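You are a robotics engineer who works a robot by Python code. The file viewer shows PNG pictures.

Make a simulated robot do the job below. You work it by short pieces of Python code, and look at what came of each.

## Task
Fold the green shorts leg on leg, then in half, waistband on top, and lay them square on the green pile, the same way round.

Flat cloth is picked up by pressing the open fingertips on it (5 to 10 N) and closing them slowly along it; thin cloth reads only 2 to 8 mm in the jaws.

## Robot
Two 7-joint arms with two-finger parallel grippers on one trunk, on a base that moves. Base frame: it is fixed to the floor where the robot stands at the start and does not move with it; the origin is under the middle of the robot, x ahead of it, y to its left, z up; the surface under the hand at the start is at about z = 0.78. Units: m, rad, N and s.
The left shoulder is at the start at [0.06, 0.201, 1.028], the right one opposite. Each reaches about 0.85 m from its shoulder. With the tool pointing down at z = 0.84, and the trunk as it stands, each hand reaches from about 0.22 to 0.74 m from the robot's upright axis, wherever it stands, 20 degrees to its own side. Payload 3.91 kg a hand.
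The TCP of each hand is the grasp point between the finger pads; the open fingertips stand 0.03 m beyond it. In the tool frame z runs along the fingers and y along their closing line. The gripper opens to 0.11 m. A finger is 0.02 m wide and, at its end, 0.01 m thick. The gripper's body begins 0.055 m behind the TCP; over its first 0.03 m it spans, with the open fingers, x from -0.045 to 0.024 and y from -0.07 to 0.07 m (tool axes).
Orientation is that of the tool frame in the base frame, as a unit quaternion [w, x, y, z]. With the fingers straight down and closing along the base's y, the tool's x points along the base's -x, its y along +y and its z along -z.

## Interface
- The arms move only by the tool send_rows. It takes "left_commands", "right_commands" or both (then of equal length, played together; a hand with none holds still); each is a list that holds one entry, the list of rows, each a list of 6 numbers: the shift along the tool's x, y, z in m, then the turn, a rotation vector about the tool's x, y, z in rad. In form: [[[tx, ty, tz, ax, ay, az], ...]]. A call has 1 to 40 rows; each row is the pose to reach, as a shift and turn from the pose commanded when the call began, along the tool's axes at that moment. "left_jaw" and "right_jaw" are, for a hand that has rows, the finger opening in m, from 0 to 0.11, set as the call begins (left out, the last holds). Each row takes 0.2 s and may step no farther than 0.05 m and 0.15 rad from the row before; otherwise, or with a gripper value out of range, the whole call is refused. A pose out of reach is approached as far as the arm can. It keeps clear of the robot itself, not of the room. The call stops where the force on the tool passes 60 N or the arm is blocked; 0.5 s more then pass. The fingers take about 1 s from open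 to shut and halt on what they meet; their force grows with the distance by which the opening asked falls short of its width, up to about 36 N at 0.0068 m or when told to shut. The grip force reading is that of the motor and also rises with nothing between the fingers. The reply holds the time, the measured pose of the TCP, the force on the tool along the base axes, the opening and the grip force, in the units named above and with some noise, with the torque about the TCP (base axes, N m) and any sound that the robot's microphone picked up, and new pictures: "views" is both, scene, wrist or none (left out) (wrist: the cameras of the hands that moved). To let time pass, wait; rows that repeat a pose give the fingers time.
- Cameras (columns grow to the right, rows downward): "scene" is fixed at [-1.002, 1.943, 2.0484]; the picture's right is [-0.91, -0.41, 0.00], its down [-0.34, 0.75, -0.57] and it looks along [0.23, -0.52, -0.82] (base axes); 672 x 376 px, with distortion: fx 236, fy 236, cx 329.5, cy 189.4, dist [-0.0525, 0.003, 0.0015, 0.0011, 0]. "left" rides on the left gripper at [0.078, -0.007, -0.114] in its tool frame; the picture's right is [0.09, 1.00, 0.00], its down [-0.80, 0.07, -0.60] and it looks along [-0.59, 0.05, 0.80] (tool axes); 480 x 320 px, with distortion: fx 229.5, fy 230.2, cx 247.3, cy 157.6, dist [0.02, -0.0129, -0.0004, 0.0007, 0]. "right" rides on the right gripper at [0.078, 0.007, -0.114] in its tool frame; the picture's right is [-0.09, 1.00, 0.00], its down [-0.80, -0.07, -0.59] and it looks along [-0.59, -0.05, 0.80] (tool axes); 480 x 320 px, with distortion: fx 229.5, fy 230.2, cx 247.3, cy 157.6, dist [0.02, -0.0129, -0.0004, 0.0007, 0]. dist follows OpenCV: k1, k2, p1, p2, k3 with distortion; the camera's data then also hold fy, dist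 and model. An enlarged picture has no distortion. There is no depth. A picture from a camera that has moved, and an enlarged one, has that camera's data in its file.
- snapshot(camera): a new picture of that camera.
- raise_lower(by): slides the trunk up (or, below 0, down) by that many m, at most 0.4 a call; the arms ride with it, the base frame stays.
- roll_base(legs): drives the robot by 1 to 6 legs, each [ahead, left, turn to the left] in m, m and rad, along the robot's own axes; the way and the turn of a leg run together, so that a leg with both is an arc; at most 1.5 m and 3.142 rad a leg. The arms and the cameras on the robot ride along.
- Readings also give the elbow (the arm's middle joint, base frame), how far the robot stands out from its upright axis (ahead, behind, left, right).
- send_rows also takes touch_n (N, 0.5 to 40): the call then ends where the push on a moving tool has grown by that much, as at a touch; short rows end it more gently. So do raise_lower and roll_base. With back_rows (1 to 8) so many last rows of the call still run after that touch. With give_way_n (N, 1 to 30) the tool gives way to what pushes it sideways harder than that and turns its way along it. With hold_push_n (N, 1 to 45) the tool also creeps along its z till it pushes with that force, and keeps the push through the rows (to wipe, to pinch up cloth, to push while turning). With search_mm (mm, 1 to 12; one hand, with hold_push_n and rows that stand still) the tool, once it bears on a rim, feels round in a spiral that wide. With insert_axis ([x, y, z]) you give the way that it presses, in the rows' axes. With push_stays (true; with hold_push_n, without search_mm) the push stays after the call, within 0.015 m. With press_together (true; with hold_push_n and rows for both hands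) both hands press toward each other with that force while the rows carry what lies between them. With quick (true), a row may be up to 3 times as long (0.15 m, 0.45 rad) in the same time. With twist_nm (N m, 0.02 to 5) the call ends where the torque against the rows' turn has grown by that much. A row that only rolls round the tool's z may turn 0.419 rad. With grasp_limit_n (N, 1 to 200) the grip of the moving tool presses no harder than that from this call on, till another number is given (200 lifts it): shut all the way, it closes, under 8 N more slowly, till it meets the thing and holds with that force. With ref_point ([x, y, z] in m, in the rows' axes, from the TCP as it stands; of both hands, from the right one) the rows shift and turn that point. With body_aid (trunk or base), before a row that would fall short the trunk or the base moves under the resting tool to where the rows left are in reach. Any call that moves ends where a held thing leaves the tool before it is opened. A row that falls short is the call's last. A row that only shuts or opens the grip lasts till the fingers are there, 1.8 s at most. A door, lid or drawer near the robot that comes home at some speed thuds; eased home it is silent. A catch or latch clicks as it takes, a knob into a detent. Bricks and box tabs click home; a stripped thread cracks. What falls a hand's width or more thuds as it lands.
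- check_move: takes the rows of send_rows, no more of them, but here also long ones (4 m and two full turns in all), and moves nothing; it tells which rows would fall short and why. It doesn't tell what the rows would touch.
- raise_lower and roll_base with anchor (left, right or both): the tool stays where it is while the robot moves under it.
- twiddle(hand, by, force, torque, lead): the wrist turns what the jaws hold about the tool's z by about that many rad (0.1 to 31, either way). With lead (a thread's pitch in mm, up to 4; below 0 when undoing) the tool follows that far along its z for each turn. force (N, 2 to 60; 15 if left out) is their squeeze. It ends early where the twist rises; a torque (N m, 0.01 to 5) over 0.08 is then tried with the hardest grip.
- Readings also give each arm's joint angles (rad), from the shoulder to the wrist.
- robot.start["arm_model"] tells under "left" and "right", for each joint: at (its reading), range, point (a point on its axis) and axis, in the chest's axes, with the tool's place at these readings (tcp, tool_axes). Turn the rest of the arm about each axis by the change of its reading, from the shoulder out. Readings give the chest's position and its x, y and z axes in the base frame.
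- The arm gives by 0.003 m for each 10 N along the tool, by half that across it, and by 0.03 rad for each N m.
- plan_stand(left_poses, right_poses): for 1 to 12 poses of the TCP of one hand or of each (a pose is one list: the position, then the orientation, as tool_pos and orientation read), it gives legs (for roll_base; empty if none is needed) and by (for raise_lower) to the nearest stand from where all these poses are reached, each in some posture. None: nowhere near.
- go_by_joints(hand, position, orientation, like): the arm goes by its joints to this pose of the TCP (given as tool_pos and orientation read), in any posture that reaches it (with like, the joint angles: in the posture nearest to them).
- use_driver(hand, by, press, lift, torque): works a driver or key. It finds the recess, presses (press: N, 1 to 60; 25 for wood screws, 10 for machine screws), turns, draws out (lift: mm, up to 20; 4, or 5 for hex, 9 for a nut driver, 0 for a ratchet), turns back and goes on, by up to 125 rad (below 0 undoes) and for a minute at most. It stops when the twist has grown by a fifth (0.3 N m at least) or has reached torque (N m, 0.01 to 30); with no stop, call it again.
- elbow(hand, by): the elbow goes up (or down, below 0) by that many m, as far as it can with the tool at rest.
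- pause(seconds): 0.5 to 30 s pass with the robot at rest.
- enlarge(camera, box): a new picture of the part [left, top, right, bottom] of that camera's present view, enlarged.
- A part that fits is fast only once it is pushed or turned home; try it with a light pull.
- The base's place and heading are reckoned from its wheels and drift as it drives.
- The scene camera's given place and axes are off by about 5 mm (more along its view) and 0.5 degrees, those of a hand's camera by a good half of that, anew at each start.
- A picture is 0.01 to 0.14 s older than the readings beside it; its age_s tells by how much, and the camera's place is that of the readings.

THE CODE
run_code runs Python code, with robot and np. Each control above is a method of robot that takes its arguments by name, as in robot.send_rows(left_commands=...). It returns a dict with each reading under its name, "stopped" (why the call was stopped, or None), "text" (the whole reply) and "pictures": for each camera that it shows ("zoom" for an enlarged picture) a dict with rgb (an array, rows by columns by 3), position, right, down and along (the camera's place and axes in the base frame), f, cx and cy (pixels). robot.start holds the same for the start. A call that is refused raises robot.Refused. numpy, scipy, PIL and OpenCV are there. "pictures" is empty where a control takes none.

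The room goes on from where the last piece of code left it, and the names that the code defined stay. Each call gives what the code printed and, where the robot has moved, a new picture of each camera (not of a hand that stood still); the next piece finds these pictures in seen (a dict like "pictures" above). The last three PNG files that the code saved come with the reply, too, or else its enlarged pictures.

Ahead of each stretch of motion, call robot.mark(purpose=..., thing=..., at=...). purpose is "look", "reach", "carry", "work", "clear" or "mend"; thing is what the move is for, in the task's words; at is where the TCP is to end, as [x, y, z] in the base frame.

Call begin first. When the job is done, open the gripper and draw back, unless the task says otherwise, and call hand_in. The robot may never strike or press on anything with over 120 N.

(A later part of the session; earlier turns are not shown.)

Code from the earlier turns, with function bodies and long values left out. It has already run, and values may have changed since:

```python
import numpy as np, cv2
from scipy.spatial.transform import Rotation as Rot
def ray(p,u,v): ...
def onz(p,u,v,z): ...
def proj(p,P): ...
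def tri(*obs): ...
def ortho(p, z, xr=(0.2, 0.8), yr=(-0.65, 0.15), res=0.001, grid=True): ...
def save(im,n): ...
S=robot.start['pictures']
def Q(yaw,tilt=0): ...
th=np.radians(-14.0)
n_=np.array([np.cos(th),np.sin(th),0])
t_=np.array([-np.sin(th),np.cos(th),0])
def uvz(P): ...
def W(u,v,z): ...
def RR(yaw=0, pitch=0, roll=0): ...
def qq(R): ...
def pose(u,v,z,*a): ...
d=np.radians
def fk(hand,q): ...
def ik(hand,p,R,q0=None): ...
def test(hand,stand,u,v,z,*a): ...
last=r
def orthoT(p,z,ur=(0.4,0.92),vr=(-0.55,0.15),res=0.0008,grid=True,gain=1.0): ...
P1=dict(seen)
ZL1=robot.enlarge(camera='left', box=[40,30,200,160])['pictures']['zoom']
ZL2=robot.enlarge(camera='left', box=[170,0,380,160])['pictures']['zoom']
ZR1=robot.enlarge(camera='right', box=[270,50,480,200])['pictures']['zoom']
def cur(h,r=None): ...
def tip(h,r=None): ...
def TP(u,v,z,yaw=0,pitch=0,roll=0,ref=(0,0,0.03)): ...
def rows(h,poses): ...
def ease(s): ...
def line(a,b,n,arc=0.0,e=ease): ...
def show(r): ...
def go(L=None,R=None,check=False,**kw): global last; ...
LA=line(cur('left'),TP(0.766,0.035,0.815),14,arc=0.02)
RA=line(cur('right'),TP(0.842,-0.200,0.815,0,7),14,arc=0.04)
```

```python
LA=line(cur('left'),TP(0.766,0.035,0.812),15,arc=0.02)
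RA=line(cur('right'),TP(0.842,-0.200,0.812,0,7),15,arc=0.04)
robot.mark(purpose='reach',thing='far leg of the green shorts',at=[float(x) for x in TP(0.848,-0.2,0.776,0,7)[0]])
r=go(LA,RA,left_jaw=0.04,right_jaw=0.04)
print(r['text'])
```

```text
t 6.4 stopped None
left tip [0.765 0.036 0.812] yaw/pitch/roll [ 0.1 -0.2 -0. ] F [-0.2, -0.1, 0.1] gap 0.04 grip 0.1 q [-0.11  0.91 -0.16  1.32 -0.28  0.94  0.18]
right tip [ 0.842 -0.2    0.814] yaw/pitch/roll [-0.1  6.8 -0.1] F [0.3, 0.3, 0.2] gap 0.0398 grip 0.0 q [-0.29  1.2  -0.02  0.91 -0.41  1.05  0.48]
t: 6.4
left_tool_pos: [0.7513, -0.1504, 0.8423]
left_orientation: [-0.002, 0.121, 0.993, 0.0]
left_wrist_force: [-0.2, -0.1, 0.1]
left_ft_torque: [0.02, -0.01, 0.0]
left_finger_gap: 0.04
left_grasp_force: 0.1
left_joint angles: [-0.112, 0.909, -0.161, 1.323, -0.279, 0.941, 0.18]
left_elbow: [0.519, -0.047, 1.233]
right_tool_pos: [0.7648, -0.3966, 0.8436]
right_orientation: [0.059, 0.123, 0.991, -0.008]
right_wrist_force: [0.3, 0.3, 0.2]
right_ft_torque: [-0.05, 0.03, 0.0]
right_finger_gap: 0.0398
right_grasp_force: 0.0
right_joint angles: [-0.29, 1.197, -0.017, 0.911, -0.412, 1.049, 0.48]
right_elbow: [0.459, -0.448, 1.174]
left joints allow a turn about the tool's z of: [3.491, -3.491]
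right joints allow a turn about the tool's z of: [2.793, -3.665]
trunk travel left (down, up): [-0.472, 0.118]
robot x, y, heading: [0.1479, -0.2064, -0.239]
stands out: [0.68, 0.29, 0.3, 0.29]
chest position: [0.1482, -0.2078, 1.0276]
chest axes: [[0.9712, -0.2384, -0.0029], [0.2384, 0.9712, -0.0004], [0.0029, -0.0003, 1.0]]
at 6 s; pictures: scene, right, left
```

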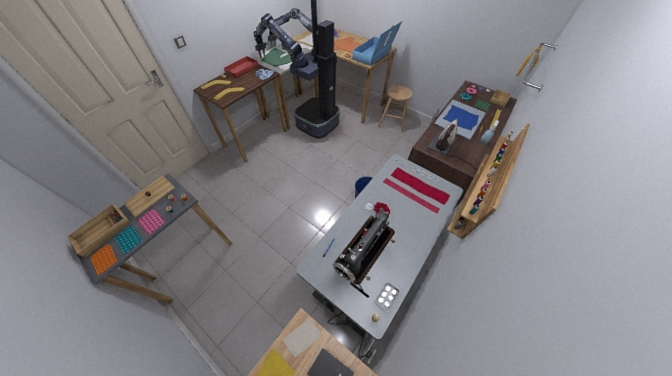

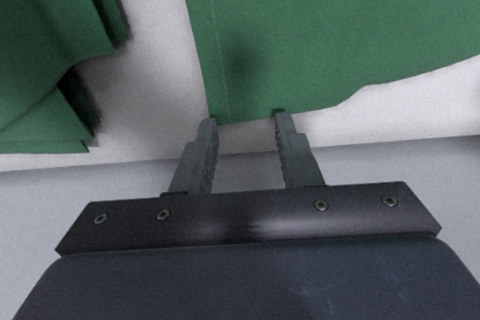

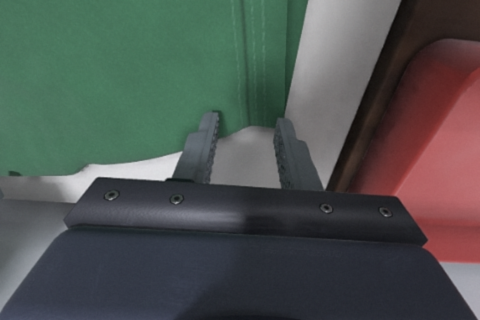

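```python
P2=dict(seen)
def foot(im,ur,vr,res,u,v,w,yaw=0):
    c,s=np.cos(d(yaw)),np.sin(d(yaw))
    for sg in (-1,1):
        pts=[]
        for a,b in ((-0.01,w/2),(0.01,w/2),(0.01,w/2+0.01),(-0.01,w/2+0.01)):
            b*=sg; uu=u+c*a-s*b; vv=v+s*a+c*b
            pts.append([(vr[1]-vv)/res,(ur[1]-uu)/res])
        cv2.polylines(im,[np.int32(pts)],True,(255,0,255),1)
    return im
ur=(0.68,0.92)
a=foot(orthoT(P2['left'],0.779,ur,(-0.1,0.12),0.0004,gain=1.4),ur,(-0.1,0.12),0.0004,0.769,0.035,0.04)
b=foot(orthoT(P2['right'],0.779,ur,(-0.33,-0.1),0.0004,gain=1.4),ur,(-0.33,-0.1),0.0004,0.848,-0.2,0.04)
save(np.hstack([a,b]),'a.png')
z=robot.enlarge(camera='scene', box=[250,15,310,70])['pictures']['zoom']; save(z['rgb'],'b.png')
print(tri((P2['right'],217,124),(ZL2,74,293)))
show(last)
```

```text
(array([ 0.68625566, -0.3726655 ,  0.93508501]), [0.0011, 0.0011])
t 6.4 stopped None
left tip [0.765 0.036 0.812] yaw/pitch/roll [ 0.1 -0.2 -0. ] F [-0.2, -0.1, 0.1] gap 0.04 grip 0.1 q [-0.11  0.91 -0.16  1.32 -0.28  0.94  0.18]
right tip [ 0.842 -0.2    0.814] yaw/pitch/roll [-0.1  6.8 -0.1] F [0.3, 0.3, 0.2] gap 0.0398 grip 0.0 q [-0.29  1.2  -0.02  0.91 -0.41  1.05  0.48]
at 6 s; pictures: a.png, b.png
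```

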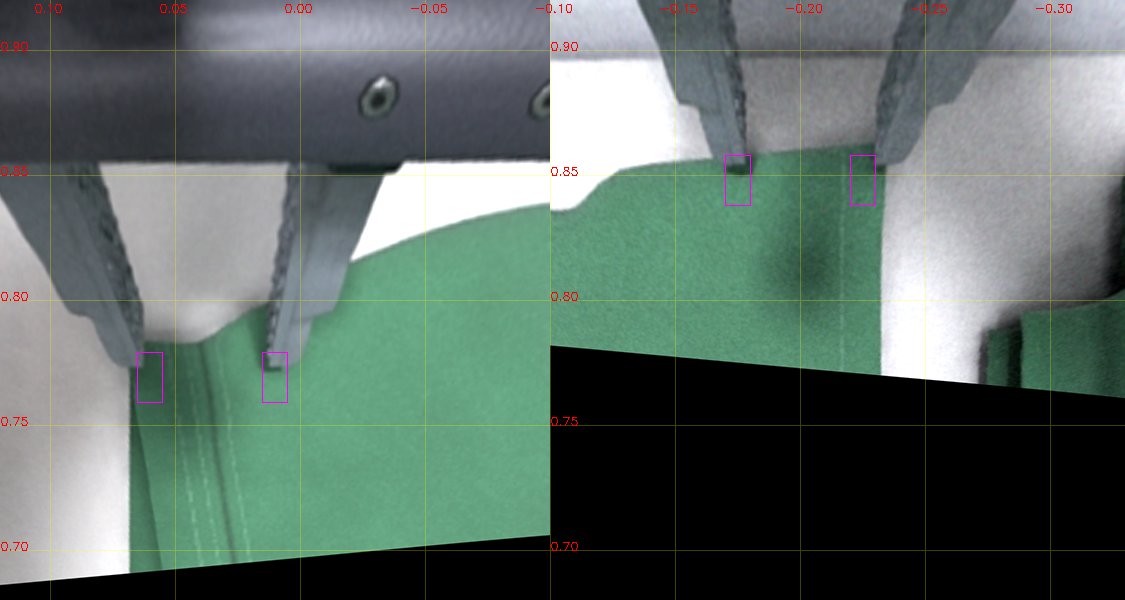

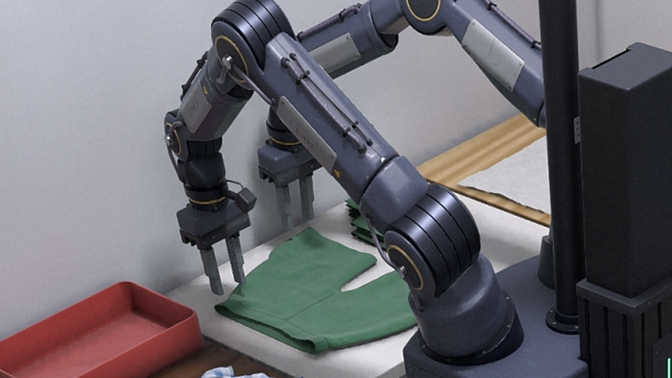

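```python
lin=lambda s:s
Ld=line(cur('left'),TP(0.768,0.034,0.790),3,e=lin)+line(TP(0.768,0.034,0.790),TP(0.768,0.034,0.770),5,e=lin)
Rd=line(cur('right'),TP(0.846,-0.200,0.791,0,7),3,e=lin)+line(TP(0.846,-0.200,0.791,0,7),TP(0.847,-0.200,0.771,0,7),5,e=lin)
r=go(Ld,Rd,touch_n=3)
print(r['text'][:400])
```

```text
t 8.6 stopped stopped in row 7 (right hand): the force on the tool changed by as much as was asked; the commanded pose now lies on the row's line, as far along as the tool got
left tip [0.768 0.034 0.784] yaw/pitch/roll [0.1 0.3 0. ] F [0.1, 0.4, 1.6] gap 0.04 grip 0.7 q [-0.1   0.96 -0.16  1.32 -0.28  0.88  0.18]
right tip [ 0.847 -0.2    0.784] yaw/pitch/roll [-0.   7.1  0.2] F [-0.4, 0.3, 1.2] gap 0.0398 grip 0.0 q [-0.27  1.26 -0.02  0.89 -0.41  1.    0.48]
t: 8.6
left_tool_pos: [0.7534, -0.153, 0.8136]
left_orientation: [0.003, 0.121, 0.993, 0.0]
left_wrist_force: [0.1, 0.4, 1.6]
left_ft_torque: [0.03, 0.02, 0.01]
left_finger_gap: 0.04
left_grasp_force: 0.7
left_joint angles: [-0.098, 0.965, -0.164, 1.319, -0.283, 0.876, 0.185]
left_elbow: [0.53, -0.053, 1.218]
right_tool_pos: [0.7695, -0.3977, 0.8135]
right_orientation: [0.062, 0.122, 0.991, -0.006
at 9 s; pictures: scene, right, left
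```

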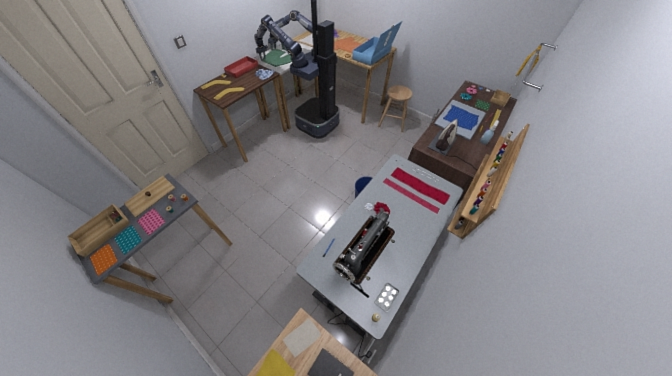

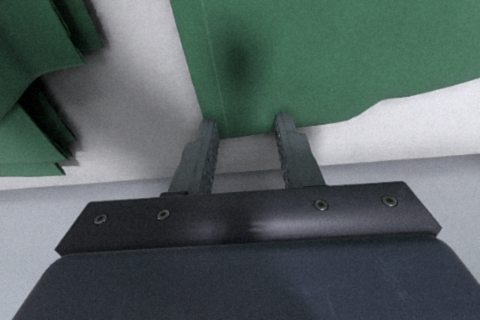

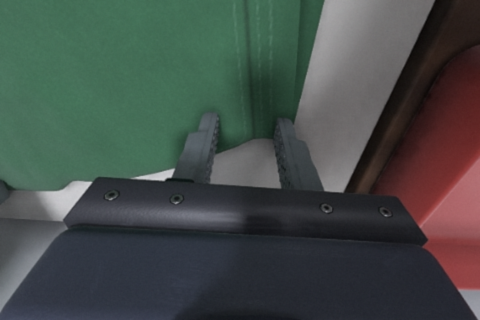

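```python
def raw(L=None,R=None,**kw):
    global last
    a={}
    if L is not None: a['left_commands']=[L]
    if R is not None: a['right_commands']=[R]
    r=robot.send_rows(**a,**kw); last=r; show(r); return r
robot.mark(purpose='work',thing='far leg of the green shorts',at=[float(x) for x in TP(0.847,-0.184,0.783,0,7)[0]])
Z=[0,0,0,0,0,0]
raw([Z]*2,[Z]*2,hold_push_n=7)
sh=[0.003,0.006,0.009,0.012,0.015,0.016,0.016]
r=raw([[0,-s,0,0,0,0] for s in sh],[[0,s,0,0,0,0] for s in sh],hold_push_n=7,left_jaw=0.0,right_jaw=0.0,grasp_limit_n=7)
print(r['text'][:200])
```

```text
t 9.2 stopped None
left tip [0.768 0.034 0.783] yaw/pitch/roll [0.1 0.3 0. ] F [-0.9, 1.6, 7.7] gap 0.04 grip 0.1 q [-0.1   0.97 -0.16  1.32 -0.28  0.87  0.18]
right tip [ 0.847 -0.2    0.783] yaw/pitch/roll [-0.1  7.2  0.1] F [-0.8, 0.0, 5.9] gap 0.0398 grip 0.0 q [-0.27  1.26 -0.02  0.88 -0.41  1.    0.48]
t 11.9 stopped None
left tip [0.768 0.018 0.783] yaw/pitch/roll [-0.4  0.3  0. ] F [-0.3, 1.6, 7.6] gap 0.0193 grip 1.0 q [-0.13  0.98 -0.16  1.31 -0.28  0.88  0.21]
right tip [ 0.847 -0.183  0.783] yaw/pitch/roll [ 0.4  7.2 -0.1] F [0.1, 0.2, 5.6] gap 0.0112 grip 2.3 q [-0.3   1.29 -0.02  0.85 -0.41  1.02  0.49]
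t: 11.9
left_tool_pos: [0.7496, -0.1682, 0.8129]
left_orientation: [0.003, 0.125, 0.992, 0.0]
left_wrist_force: [-0.3, 1.6, 7.6]
left_ft_torque: [0.09, 0.05, 0.0]
left_finger_gap: 0.0193
left_grasp_fo
at 12 s; pictures: scene, right, left
```

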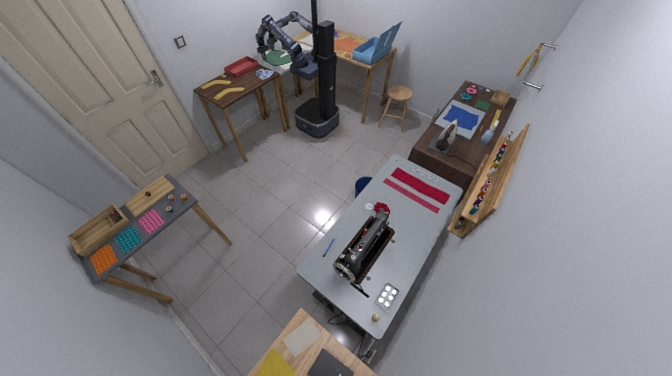

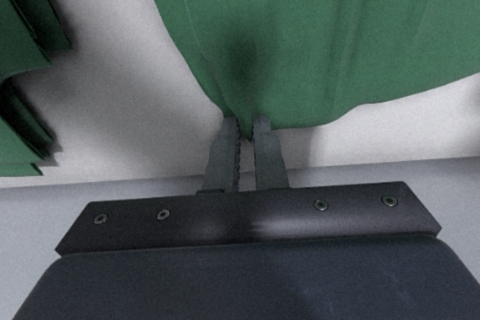

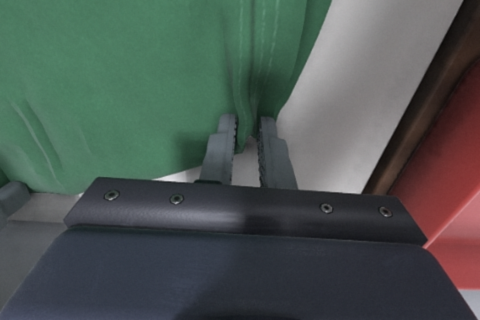

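```python
r=raw([Z]*4,[Z]*4,hold_push_n=6,left_jaw=0.0,right_jaw=0.0,grasp_limit_n=30)
a=robot.enlarge(camera='left', box=[170,60,330,190])['pictures']['zoom']['rgb']
b=robot.enlarge(camera='right', box=[170,60,330,190])['pictures']['zoom']['rgb']
save(np.clip(np.hstack([a,b])*1.5,0,255).astype(np.uint8),'a.png')
```

```text
t 13.3 stopped None
left tip [0.768 0.017 0.783] yaw/pitch/roll [-0.4  0.2  0.1] F [-1.8, -0.5, 7.6] gap 0.0042 grip 35.7 q [-0.13  0.98 -0.16  1.31 -0.28  0.88  0.21]
right tip [ 0.846 -0.183  0.783] yaw/pitch/roll [0.3 7.2 0.1] F [0.2, 0.8, 5.1] gap 0.0032 grip 35.9 q [-0.3   1.29 -0.02  0.85 -0.41  1.02  0.49]
at 13 s; pictures: scene, right, left, a.png
```

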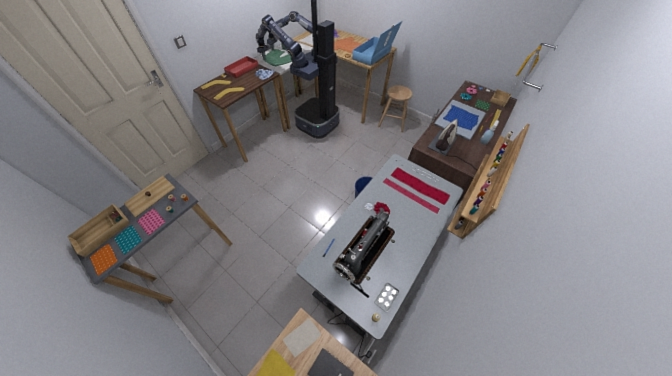

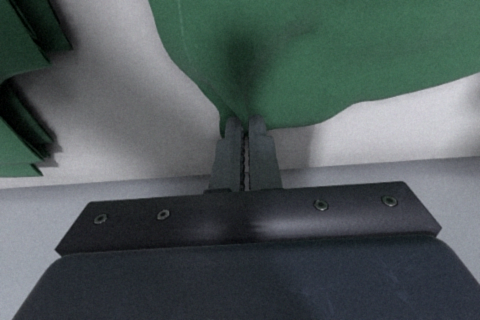

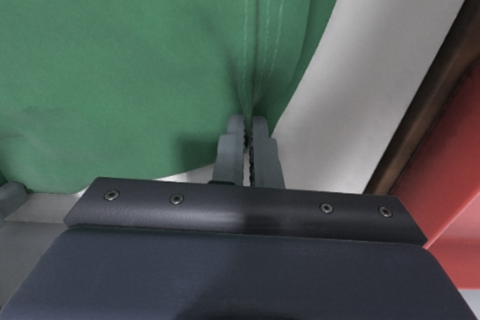

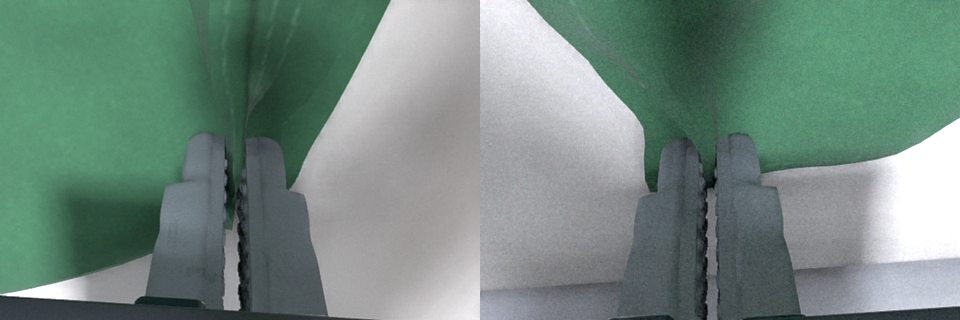

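```python
REF=(0.01,0,0.03)
def foldpose(s,r0,v,p0,p1,k=0.86,zend=0.793,uc=0.656):
    ph=np.pi*s
    z=0.783+(zend-0.783)*s+k*r0*np.sin(ph)*(1-0.12*np.sin(2*ph)**2)
    return TP(uc+r0*np.cos(ph)+0.003*s,v,z,0,p0+(p1-p0)*s,ref=REF)
fl=lambda s:foldpose(s,0.102,0.017,0,35)
fr=lambda s:foldpose(s,0.180,-0.183,7,16)
ss=np.linspace(0,1,25)[1:]
go([fl(s) for s in ss],[fr(s) for s in ss],check=True)
ss=[0.5*ease(i/14) for i in range(1,15)]
robot.mark(purpose='work',thing='green shorts, folded leg on leg',at=[float(x) for x in fr(1)[0]])
r=go([fl(s) for s in ss],[fr(s) for s in ss])
z=robot.enlarge(camera='scene', box=[255,25,315,80])['pictures']['zoom']
```

```text
every row is in reach
t 16.5 stopped None
left tip [0.667 0.017 0.876] yaw/pitch/roll [ 0.2 17.4 -0.4] F [0.1, -0.9, 0.0] gap 0.004 grip 35.6 q [-0.4   0.48 -0.35  2.   -0.48  0.46  0.46]
right tip [ 0.667 -0.184  0.941] yaw/pitch/roll [ 0.1 11.4  0. ] F [0.4, 1.3, -0.1] gap 0.0032 grip 36.1 q [-0.6   0.61 -0.08  1.68 -0.46  0.91  0.8 ]
at 17 s; pictures: scene, right, left, 043_zoom.png
```

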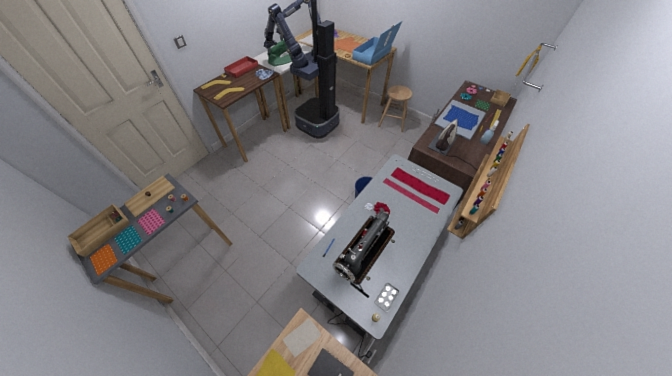

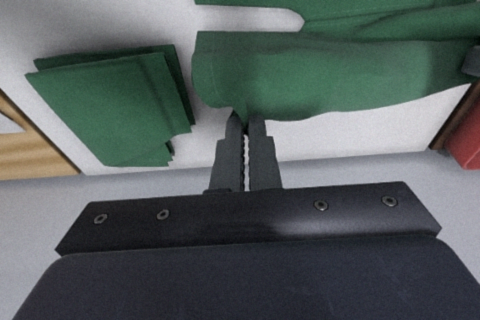

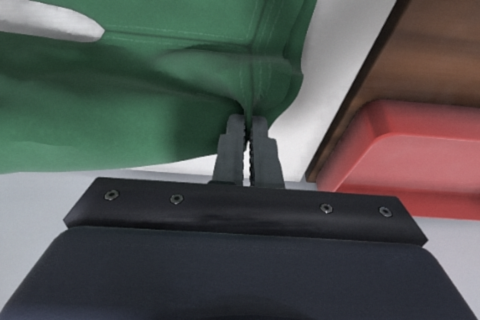

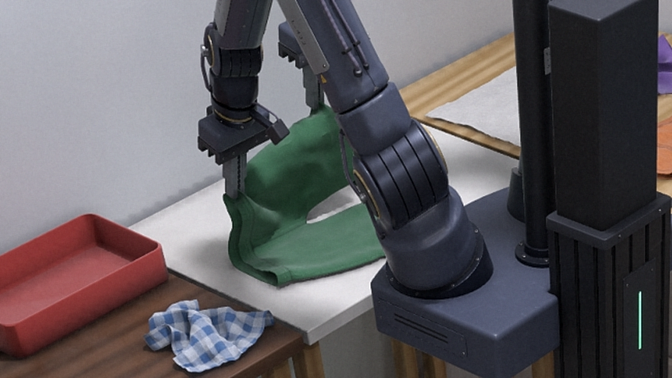

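```python
P3=dict(seen)
save(orthoT(P3['right'],0.784,gain=1.3),'a.png');save(orthoT(P3['left'],0.784,gain=1.3),'b.png')
z=robot.enlarge(camera='scene', box=[272,42,302,72])['pictures']['zoom']; save(np.clip(z['rgb']*1.3,0,255).astype(np.uint8),'c.png')
```

```text
at 17 s; pictures: a.png, b.png, c.png
```

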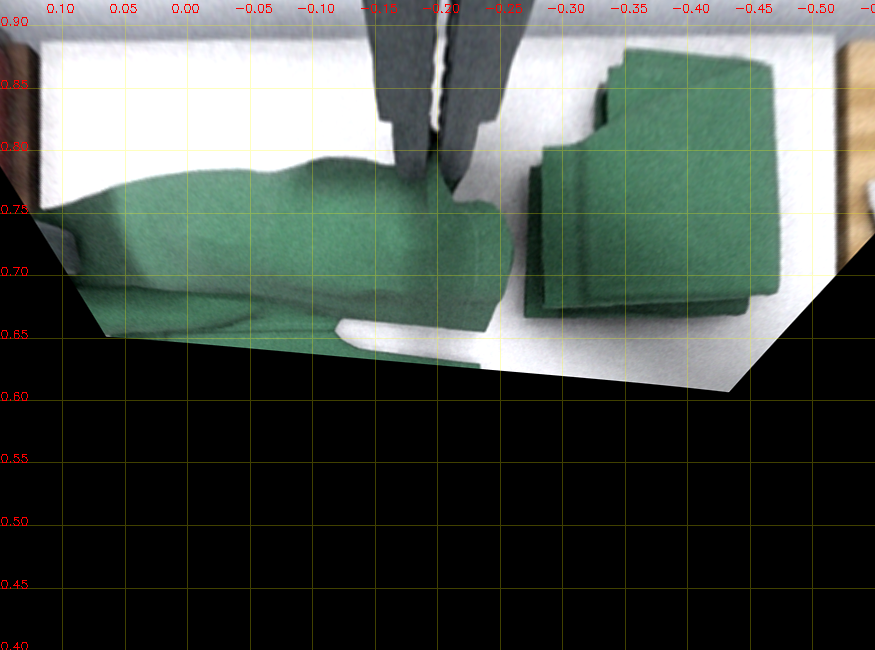

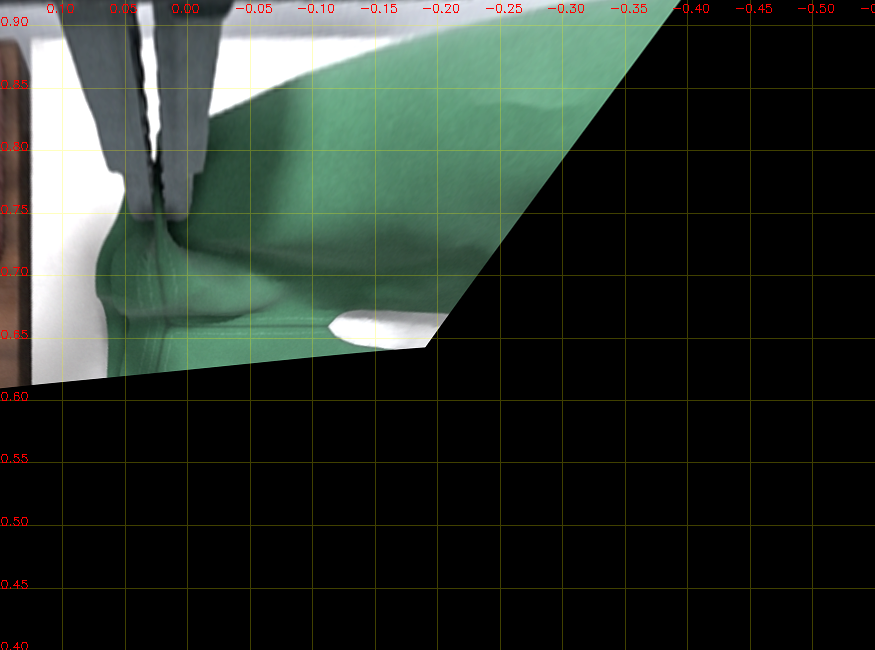

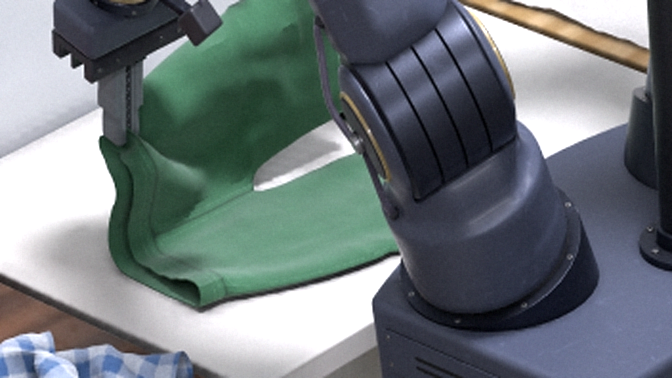

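```python
ss=[0.5+0.48*ease(i/16) for i in range(1,17)]
r=go([fl(s) for s in ss],[fr(s) for s in ss])
z=robot.enlarge(camera='scene', box=[268,38,308,78])['pictures']['zoom']; save(np.clip(z['rgb']*1.3,0,255).astype(np.uint8),'c.png')
```

```text
t 20.1 stopped None
left tip [0.565 0.016 0.805] yaw/pitch/roll [-0.4 34.3  0.2] F [-3.3, -3.7, 0.5] gap 0.0042 grip 35.5 q [-0.98  1.02 -1.03  2.57 -0.46 -0.7   0.79]
right tip [ 0.489 -0.18   0.805] yaw/pitch/roll [-0.7 15.8  0.4] F [3.9, 4.4, 0.7] gap 0.0032 grip 36.1 q [-1.16  0.78 -0.4   2.34 -0.9   0.2   1.71]
at 20 s; pictures: scene, right, left, c.png
```

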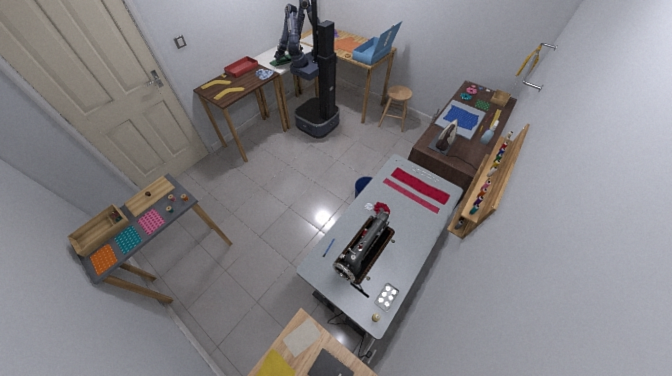

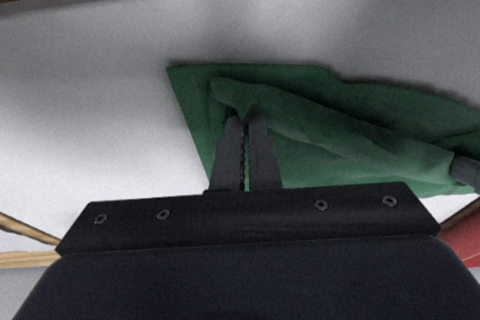

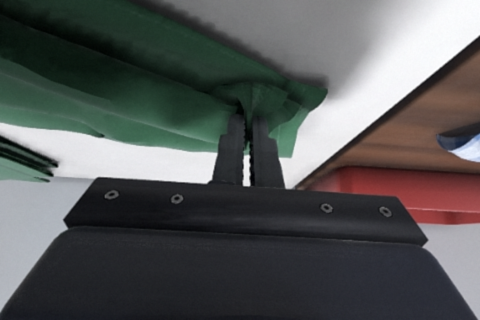

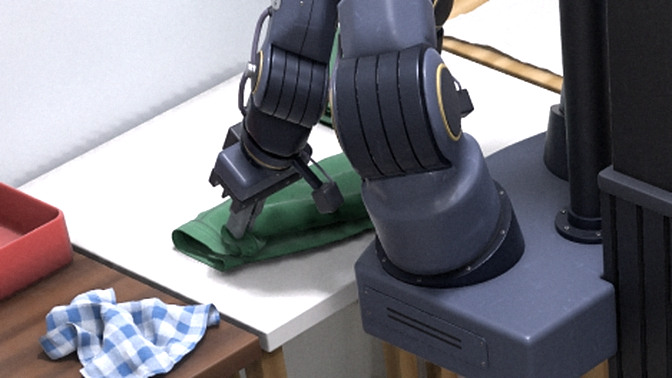

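```python
P4=dict(seen)
def br(im,g=0.6): return (255*(im/255.)**g).astype(np.uint8)
save(br(orthoT(P4['right'],0.784,ur=(0.4,0.7),vr=(-0.3,0.12),res=0.0005)),'a.png')
a=robot.enlarge(camera='left', box=[120,30,360,190])['pictures']['zoom']['rgb']
b=robot.enlarge(camera='right', box=[150,40,400,200])['pictures']['zoom']['rgb']
save(br(np.hstack([a,b])),'b.png')
Z10=robot.enlarge(camera='scene', box=[270,52,294,70])['pictures']['zoom']; save(br(Z10['rgb'],0.8),'c.png')
```

```text
at 20 s; pictures: a.png, b.png, c.png
```

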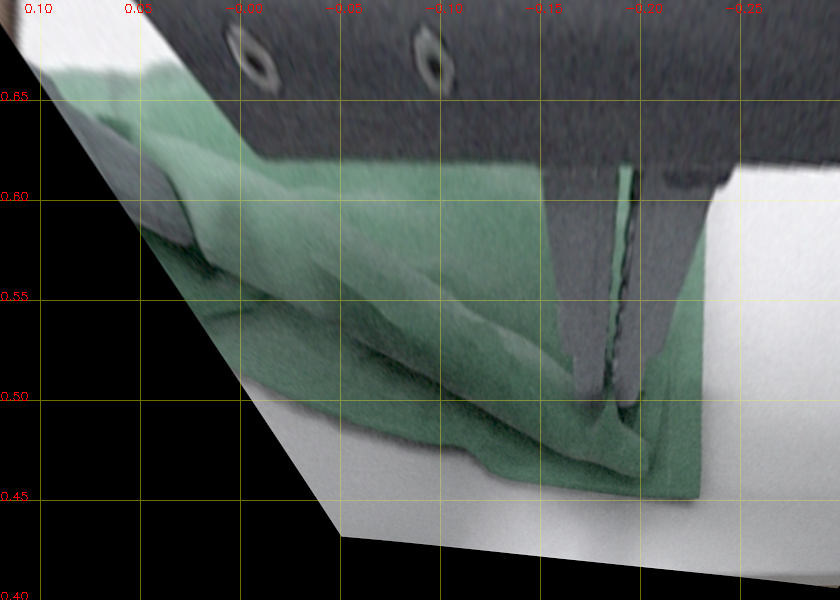

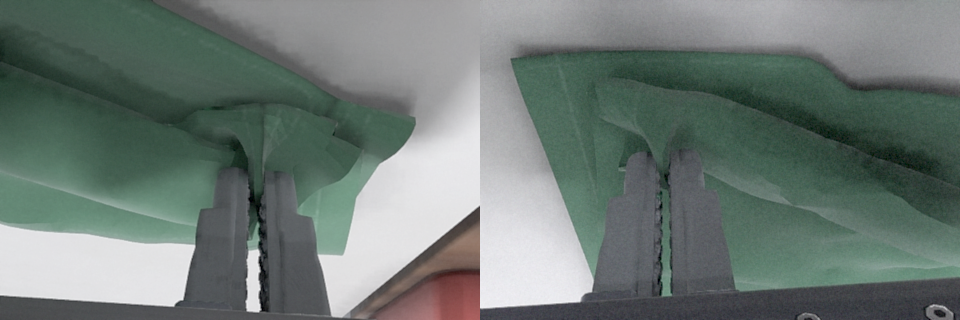

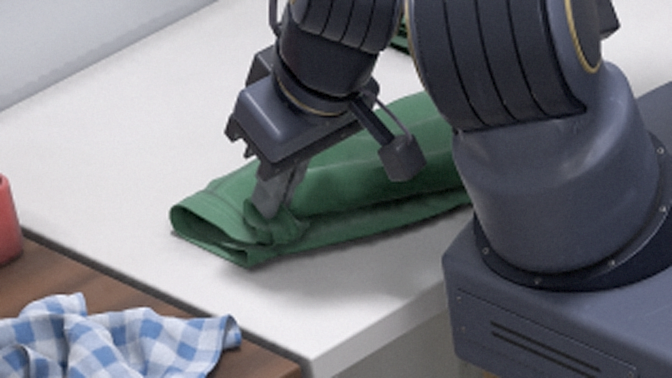

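```python
ZL=robot.enlarge(camera='left', box=[0,80,240,200])['pictures']['zoom']
save(br(ZL['rgb']),'a.png')
for z in (0.785,0.795,0.805):
    print(z,[uvz(onz(P4['left'],u,v,z))[:2] for u,v in [(292,157),(215,152),(140,145),(103,137),(50,130),(0,122)]])
print(uvz(P4['left']['position']),uvz(P4['right']['position']))
print(uvz(onz(P4['left'],328,88,0.79)))
Z11=robot.enlarge(camera='scene', box=[272,58,284,68])['pictures']['zoom']; save(br(Z11['rgb'],0.8),'c.png')
for nm,(u,v,z) in dict(foldout=(170,216,0.793),low=(176,233,0.781),corner=(248,268,0.781),tipL=(270,218,0.805),tablecorner=(308,362,0.78)).items(): print(nm,uvz(onz(Z10,u,v,z)))
```

```text
0.785 [array([0.679, 0.078]), array([ 0.679, -0.015]), array([ 0.673, -0.101]), array([ 0.657, -0.134]), array([ 0.648, -0.182]), array([ 0.637, -0.221])]
0.795 [array([0.652, 0.071]), array([ 0.652, -0.013]), array([ 0.647, -0.089]), array([ 0.632, -0.118]), array([ 0.624, -0.162]), array([ 0.614, -0.197])]
0.805 [array([0.624, 0.064]), array([ 0.625, -0.01 ]), array([ 0.62 , -0.078]), array([ 0.607, -0.103]), array([ 0.6  , -0.141]), array([ 0.591, -0.173])]
[0.42 0.01 0.88] [ 0.375 -0.174  0.922]
[0.537 0.064 0.79 ]
foldout [0.601 0.07  0.793]
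low [0.597 0.07  0.781]
corner [0.514 0.073 0.781]
tipL [0.517 0.039 0.805]
tablecorner [0.38 0.14 0.78]
at 20 s; pictures: a.png, c.png
```

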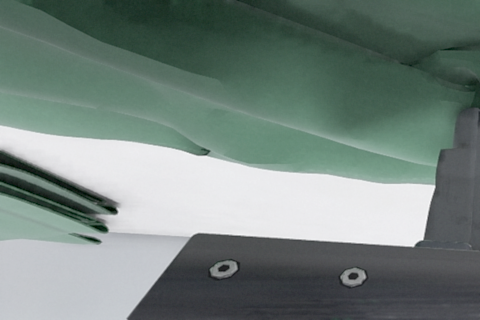

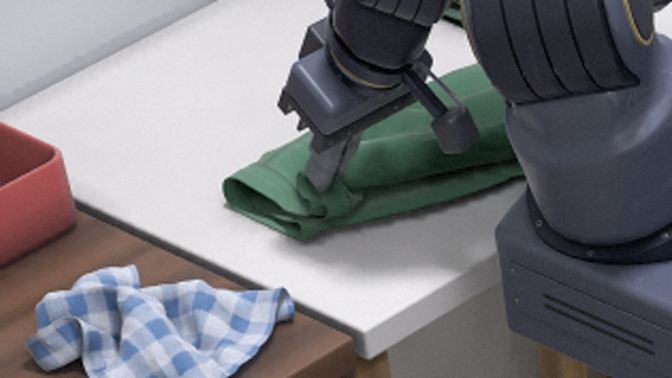

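```python
Lt=TP(0.586,0.015,0.803,0,38); Rt=TP(0.516,-0.180,0.803,0,21)
L=line(cur('left'),Lt,7,arc=0.012); R=line(cur('right'),Rt,7,arc=0.018)
go(L,R,check=True)
robot.mark(purpose='work',thing='green shorts, folded leg on leg',at=[float(x) for x in Rt[0]])
r=go(L,R)
Z11=robot.enlarge(camera='scene', box=[270,52,294,70])['pictures']['zoom']; save(br(Z11['rgb'],0.8),'c.png')
```

```text
every row is in reach
t 22.5 stopped None
left tip [0.586 0.016 0.802] yaw/pitch/roll [ 0.1 38.  -0.1] F [-2.5, -2.1, 1.0] gap 0.0042 grip 35.6 q [-0.88  1.   -0.94  2.54 -0.3  -0.74  0.63]
right tip [ 0.517 -0.181  0.803] yaw/pitch/roll [ 0.4 21.1  0.1] F [2.5, 2.9, 0.6] gap 0.0032 grip 36.2 q [-1.3   0.89 -0.59  2.33 -0.97  0.07  1.79]
at 22 s; pictures: scene, right, left, c.png
```

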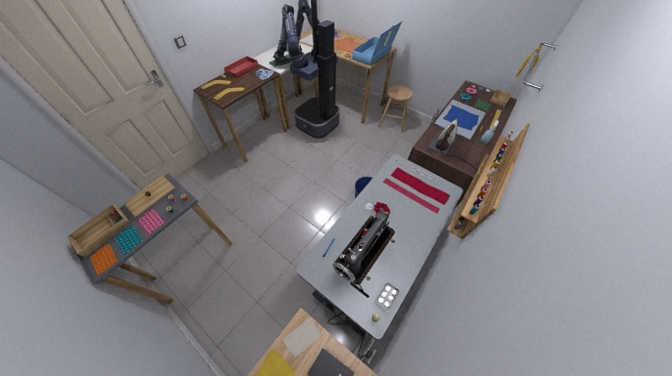

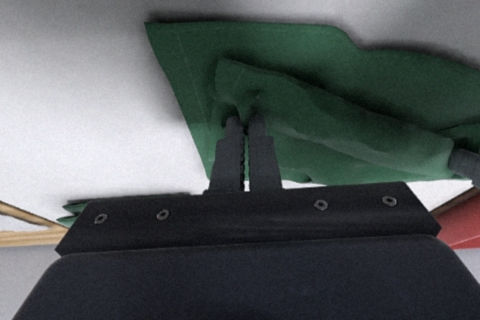

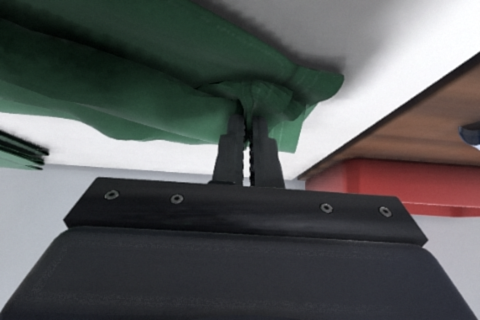

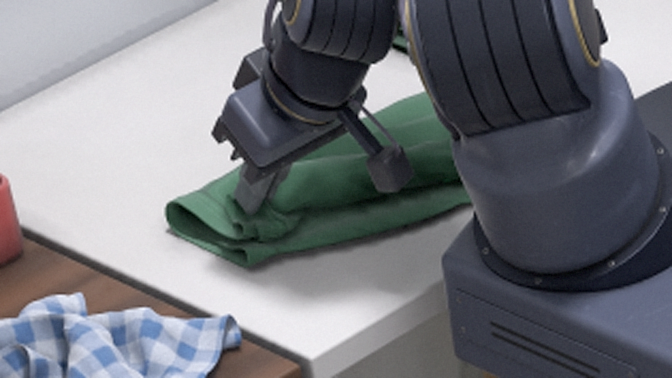

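```python
l0=cur('left'); r0=cur('right')
def path(keys,n,e=ease):
    # smooth path through key poses
    from scipy.interpolate import PchipInterpolator as PI
    P=np.array([k[0] for k in keys]); rv=np.array([(keys[0][1].inv()*k[1]).as_rotvec() for k in keys])
    s=np.r_[0,np.cumsum(np.linalg.norm(np.diff(P,axis=0),axis=1)+0.15*np.linalg.norm(np.diff(rv,axis=0),axis=1))]; s/=s[-1]
    fp,frv=PI(s,P),PI(s,rv)
    return [(fp(e(i/n)),keys[0][1]*Rot.from_rotvec(frv(e(i/n)))) for i in range(1,n+1)]
L=[l0]*3+path([l0,TP(0.563,0.016,0.825,0,36),TP(0.545,0.015,0.86,0,24),TP(0.555,0.015,0.90,0,0)],10)
R=[r0]*3+path([r0,TP(0.495,-0.181,0.825,0,17),TP(0.480,-0.19,0.86,0,8),TP(0.495,-0.21,0.93,0,0)],10)
go(L,R,check=True)
robot.mark(purpose='clear',thing='green shorts',at=[float(x) for x in R[-1][0]])
r=go(L,R,left_jaw=0.035,right_jaw=0.035)
Z11=robot.enlarge(camera='scene', box=[270,52,294,70])['pictures']['zoom']; save(br(Z11['rgb'],0.8),'c.png')
```

```text
every row is in reach
t 26.6 stopped None
left tip [0.556 0.016 0.9  ] yaw/pitch/roll [ 0.4 -0.   0. ] F [0.1, 0.0, -0.2] gap 0.0352 grip 0.1 q [-0.74  0.36 -0.65  2.1  -0.19  0.8   0.25]
right tip [ 0.495 -0.209  0.929] yaw/pitch/roll [-0.1  0.1 -0.5] F [0.1, 0.3, -0.2] gap 0.0351 grip 0.1 q [-0.65  0.35  0.03  2.11 -0.36  0.94  0.94]
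at 27 s; pictures: scene, right, left, c.png
```

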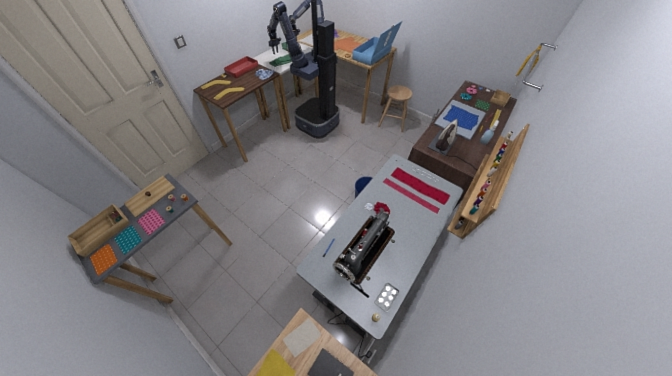

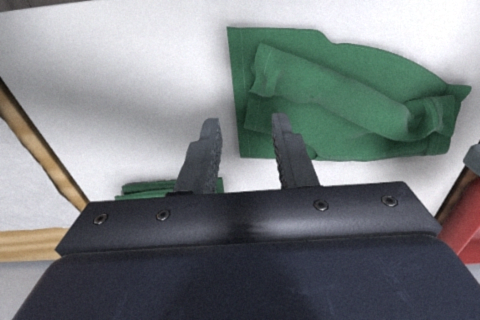

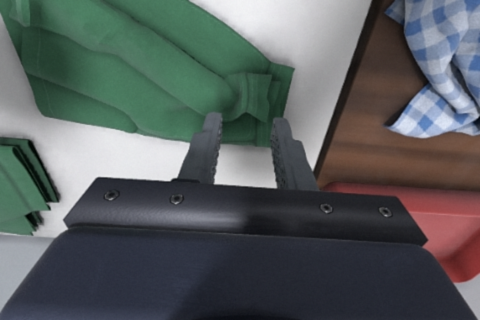

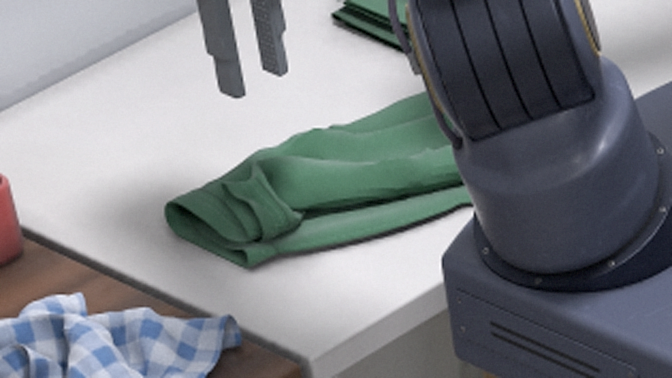

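```python
P5=dict(seen)
A5=robot.enlarge(camera='right', box=[215,10,355,170])['pictures']['zoom']
B5=robot.enlarge(camera='right', box=[340,40,480,170])['pictures']['zoom']
C5=robot.enlarge(camera='left', box=[170,40,310,160])['pictures']['zoom']
D5=robot.enlarge(camera='left', box=[0,0,180,140])['pictures']['zoom']
save(br(np.vstack([np.hstack([A5['rgb'],B5['rgb']]),np.hstack([D5['rgb'],C5['rgb']])]),0.75),'a.png')
save(br(orthoT(P5['right'],0.79,ur=(0.4,0.7),vr=(-0.3,0.12),res=0.0005),0.75),'b.png')
save(br(orthoT(P5['left'],0.79,ur=(0.4,0.7),vr=(-0.3,0.12),res=0.0005),0.75),'c.png')
```

```text
at 27 s; pictures: a.png, b.png, c.png
```

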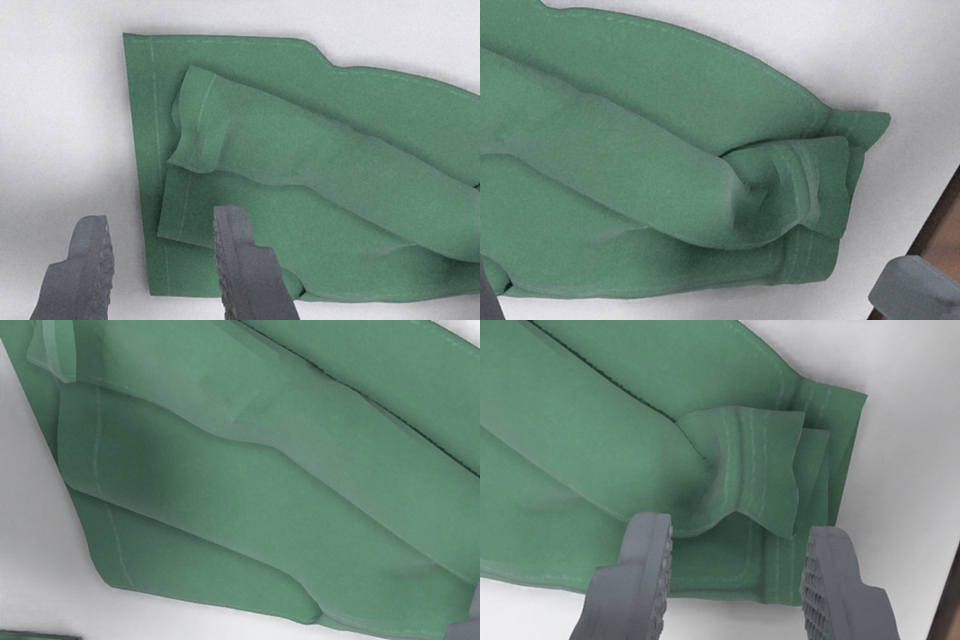

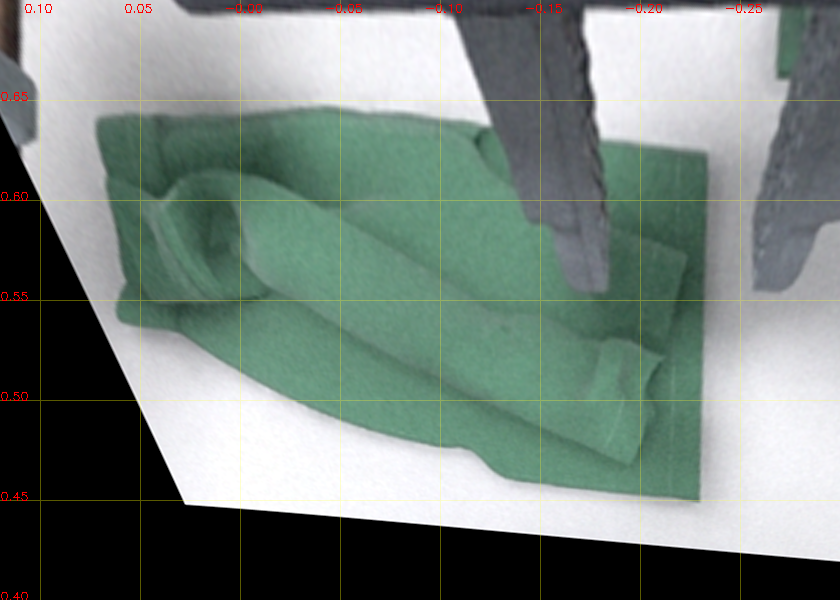

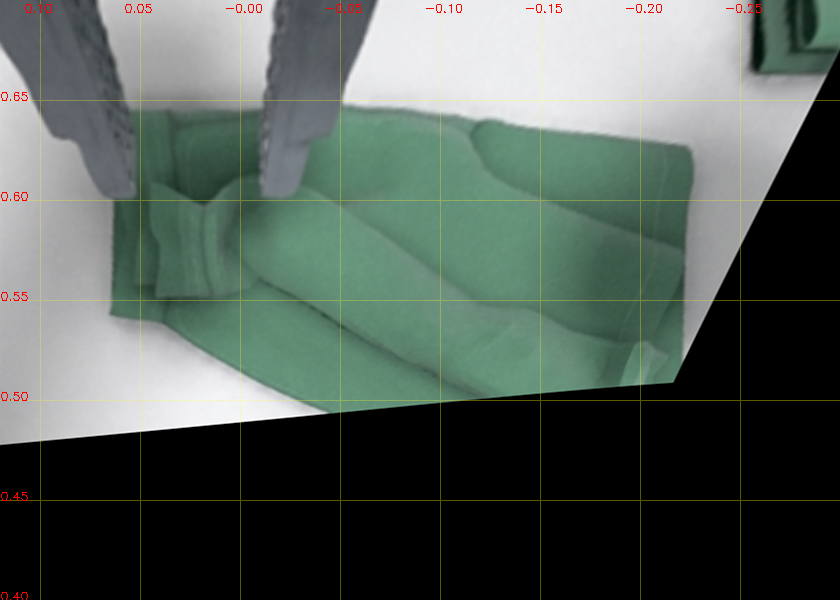

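```python
for nm,o in dict(liphemcorner=((A5,167,163),(D5,27,33)),innerhemtop=((A5,158,236),(D5,66,162)),innerhemlow=((A5,151,295),(D5,107,264)),crotch=((A5,300,296),(D5,319,303)),
    lipwaist=((B5,361,237),(C5,316,218)),lipwaistseam=((B5,322,222),(C5,258,191)),curlwaist=((B5,367,138),(C5,324,91)),lowwaist=((B5,410,114),(C5,387,75)),notch=((A5,296,184),(D5,272,124)),kink=((B5,242,158),(C5,197,98))).items():
    X,e=tri(*o); print(nm,uvz(X),e)
a=orthoT(P5['right'],0.79,ur=(0.45,0.68),vr=(-0.25,0.09),res=0.0004,grid=False)
for z in (0.785,0.795,0.805):
    pass
E5=robot.enlarge(camera='right', box=[230,30,310,130])['pictures']['zoom']
F5=robot.enlarge(camera='right', box=[385,75,475,160])['pictures']['zoom']
def enh(im):
    g=im.astype(float); m=(g[...,1]>g[...,0]+12)
    lo,hi=np.percentile(g[...,1][m],[0.5,99.8]); y=np.clip((cv2.GaussianBlur(g.mean(-1),(0,0),0.8)-np.percentile(g.mean(-1)[m],0.3))/(np.percentile(g.mean(-1)[m],99.8)-np.percentile(g.mean(-1)[m],0.3)),0,1)
    return (np.stack([y*0.8,y,y*0.85],-1)*255).astype(np.uint8)
save(np.vstack([np.hstack([enh(E5['rgb']),enh(F5['rgb'])]),np.hstack([enh(D5['rgb']),enh(C5['rgb'])])]),'a.png')
```

```text
liphemcorner [ 0.521 -0.211  0.792] [0.001, 0.001]
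innerhemtop [ 0.574 -0.222  0.789] [0.0006, 0.0006]
innerhemlow [ 0.632 -0.234  0.78 ] [0.0001, 0.0001]
crotch [ 0.641 -0.119  0.785] [0.0018, 0.0018]
lipwaist [0.595 0.044 0.816] [0.0006, 0.0006]
lipwaistseam [0.584 0.019 0.817] [0.0012, 0.0012]
curlwaist [0.549 0.042 0.794] [0.0008, 0.0008]
lowwaist [0.544 0.068 0.783] [0.001, 0.001]
notch [ 0.55  -0.127  0.777] [0.0002, 0.0002]
kink [ 0.561 -0.009  0.782] [0.0006, 0.0006]
at 27 s; pictures: a.png
```

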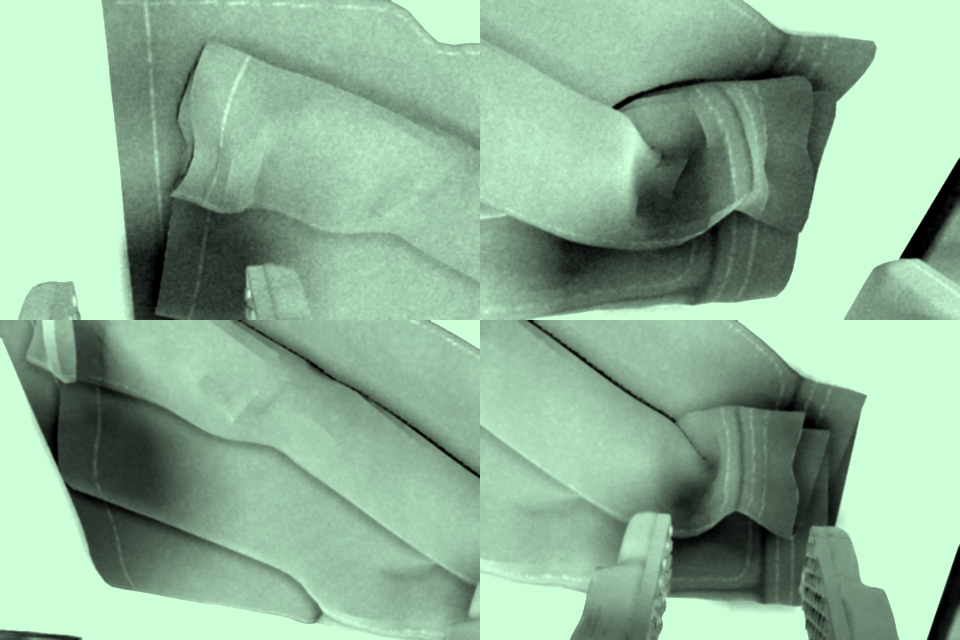

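```python
Lt=TP(0.585,0.031,0.838,-90); Rt=TP(0.518,-0.178,0.825,77)
L=line(cur('left'),Lt,17,arc=0.01); R=line(cur('right'),Rt,17,arc=0.01)
go(L,R,check=True)
robot.mark(purpose='mend',thing='folded-back edge of the green shorts',at=[float(x) for x in TP(0.515,-0.178,0.79,77)[0]])
r=go(L,R,left_jaw=0.04,right_jaw=0.034)
P6=dict(seen)
A6=robot.enlarge(camera='right', box=[150,20,350,170])['pictures']['zoom']
B6=robot.enlarge(camera='left', box=[150,20,350,170])['pictures']['zoom']
save(br(np.hstack([B6['rgb'],A6['rgb']]),0.7),'a.png')
```

```text
every row is in reach
t 30.4 stopped None
left tip [0.585 0.031 0.838] yaw/pitch/roll [-90.1  -0.    0.3] F [0.2, 0.3, 0.0] gap 0.0402 grip 0.0 q [-0.27  0.5  -0.25  2.06 -0.39  0.65 -1.21]
right tip [ 0.518 -0.178  0.825] yaw/pitch/roll [77.  -0.1  0.2] F [0.2, 0.0, 0.2] gap 0.0351 grip 0.0 q [-0.42  0.71  0.23  2.09 -0.71  0.7  -0.09]
at 30 s; pictures: scene, right, left, a.png
```

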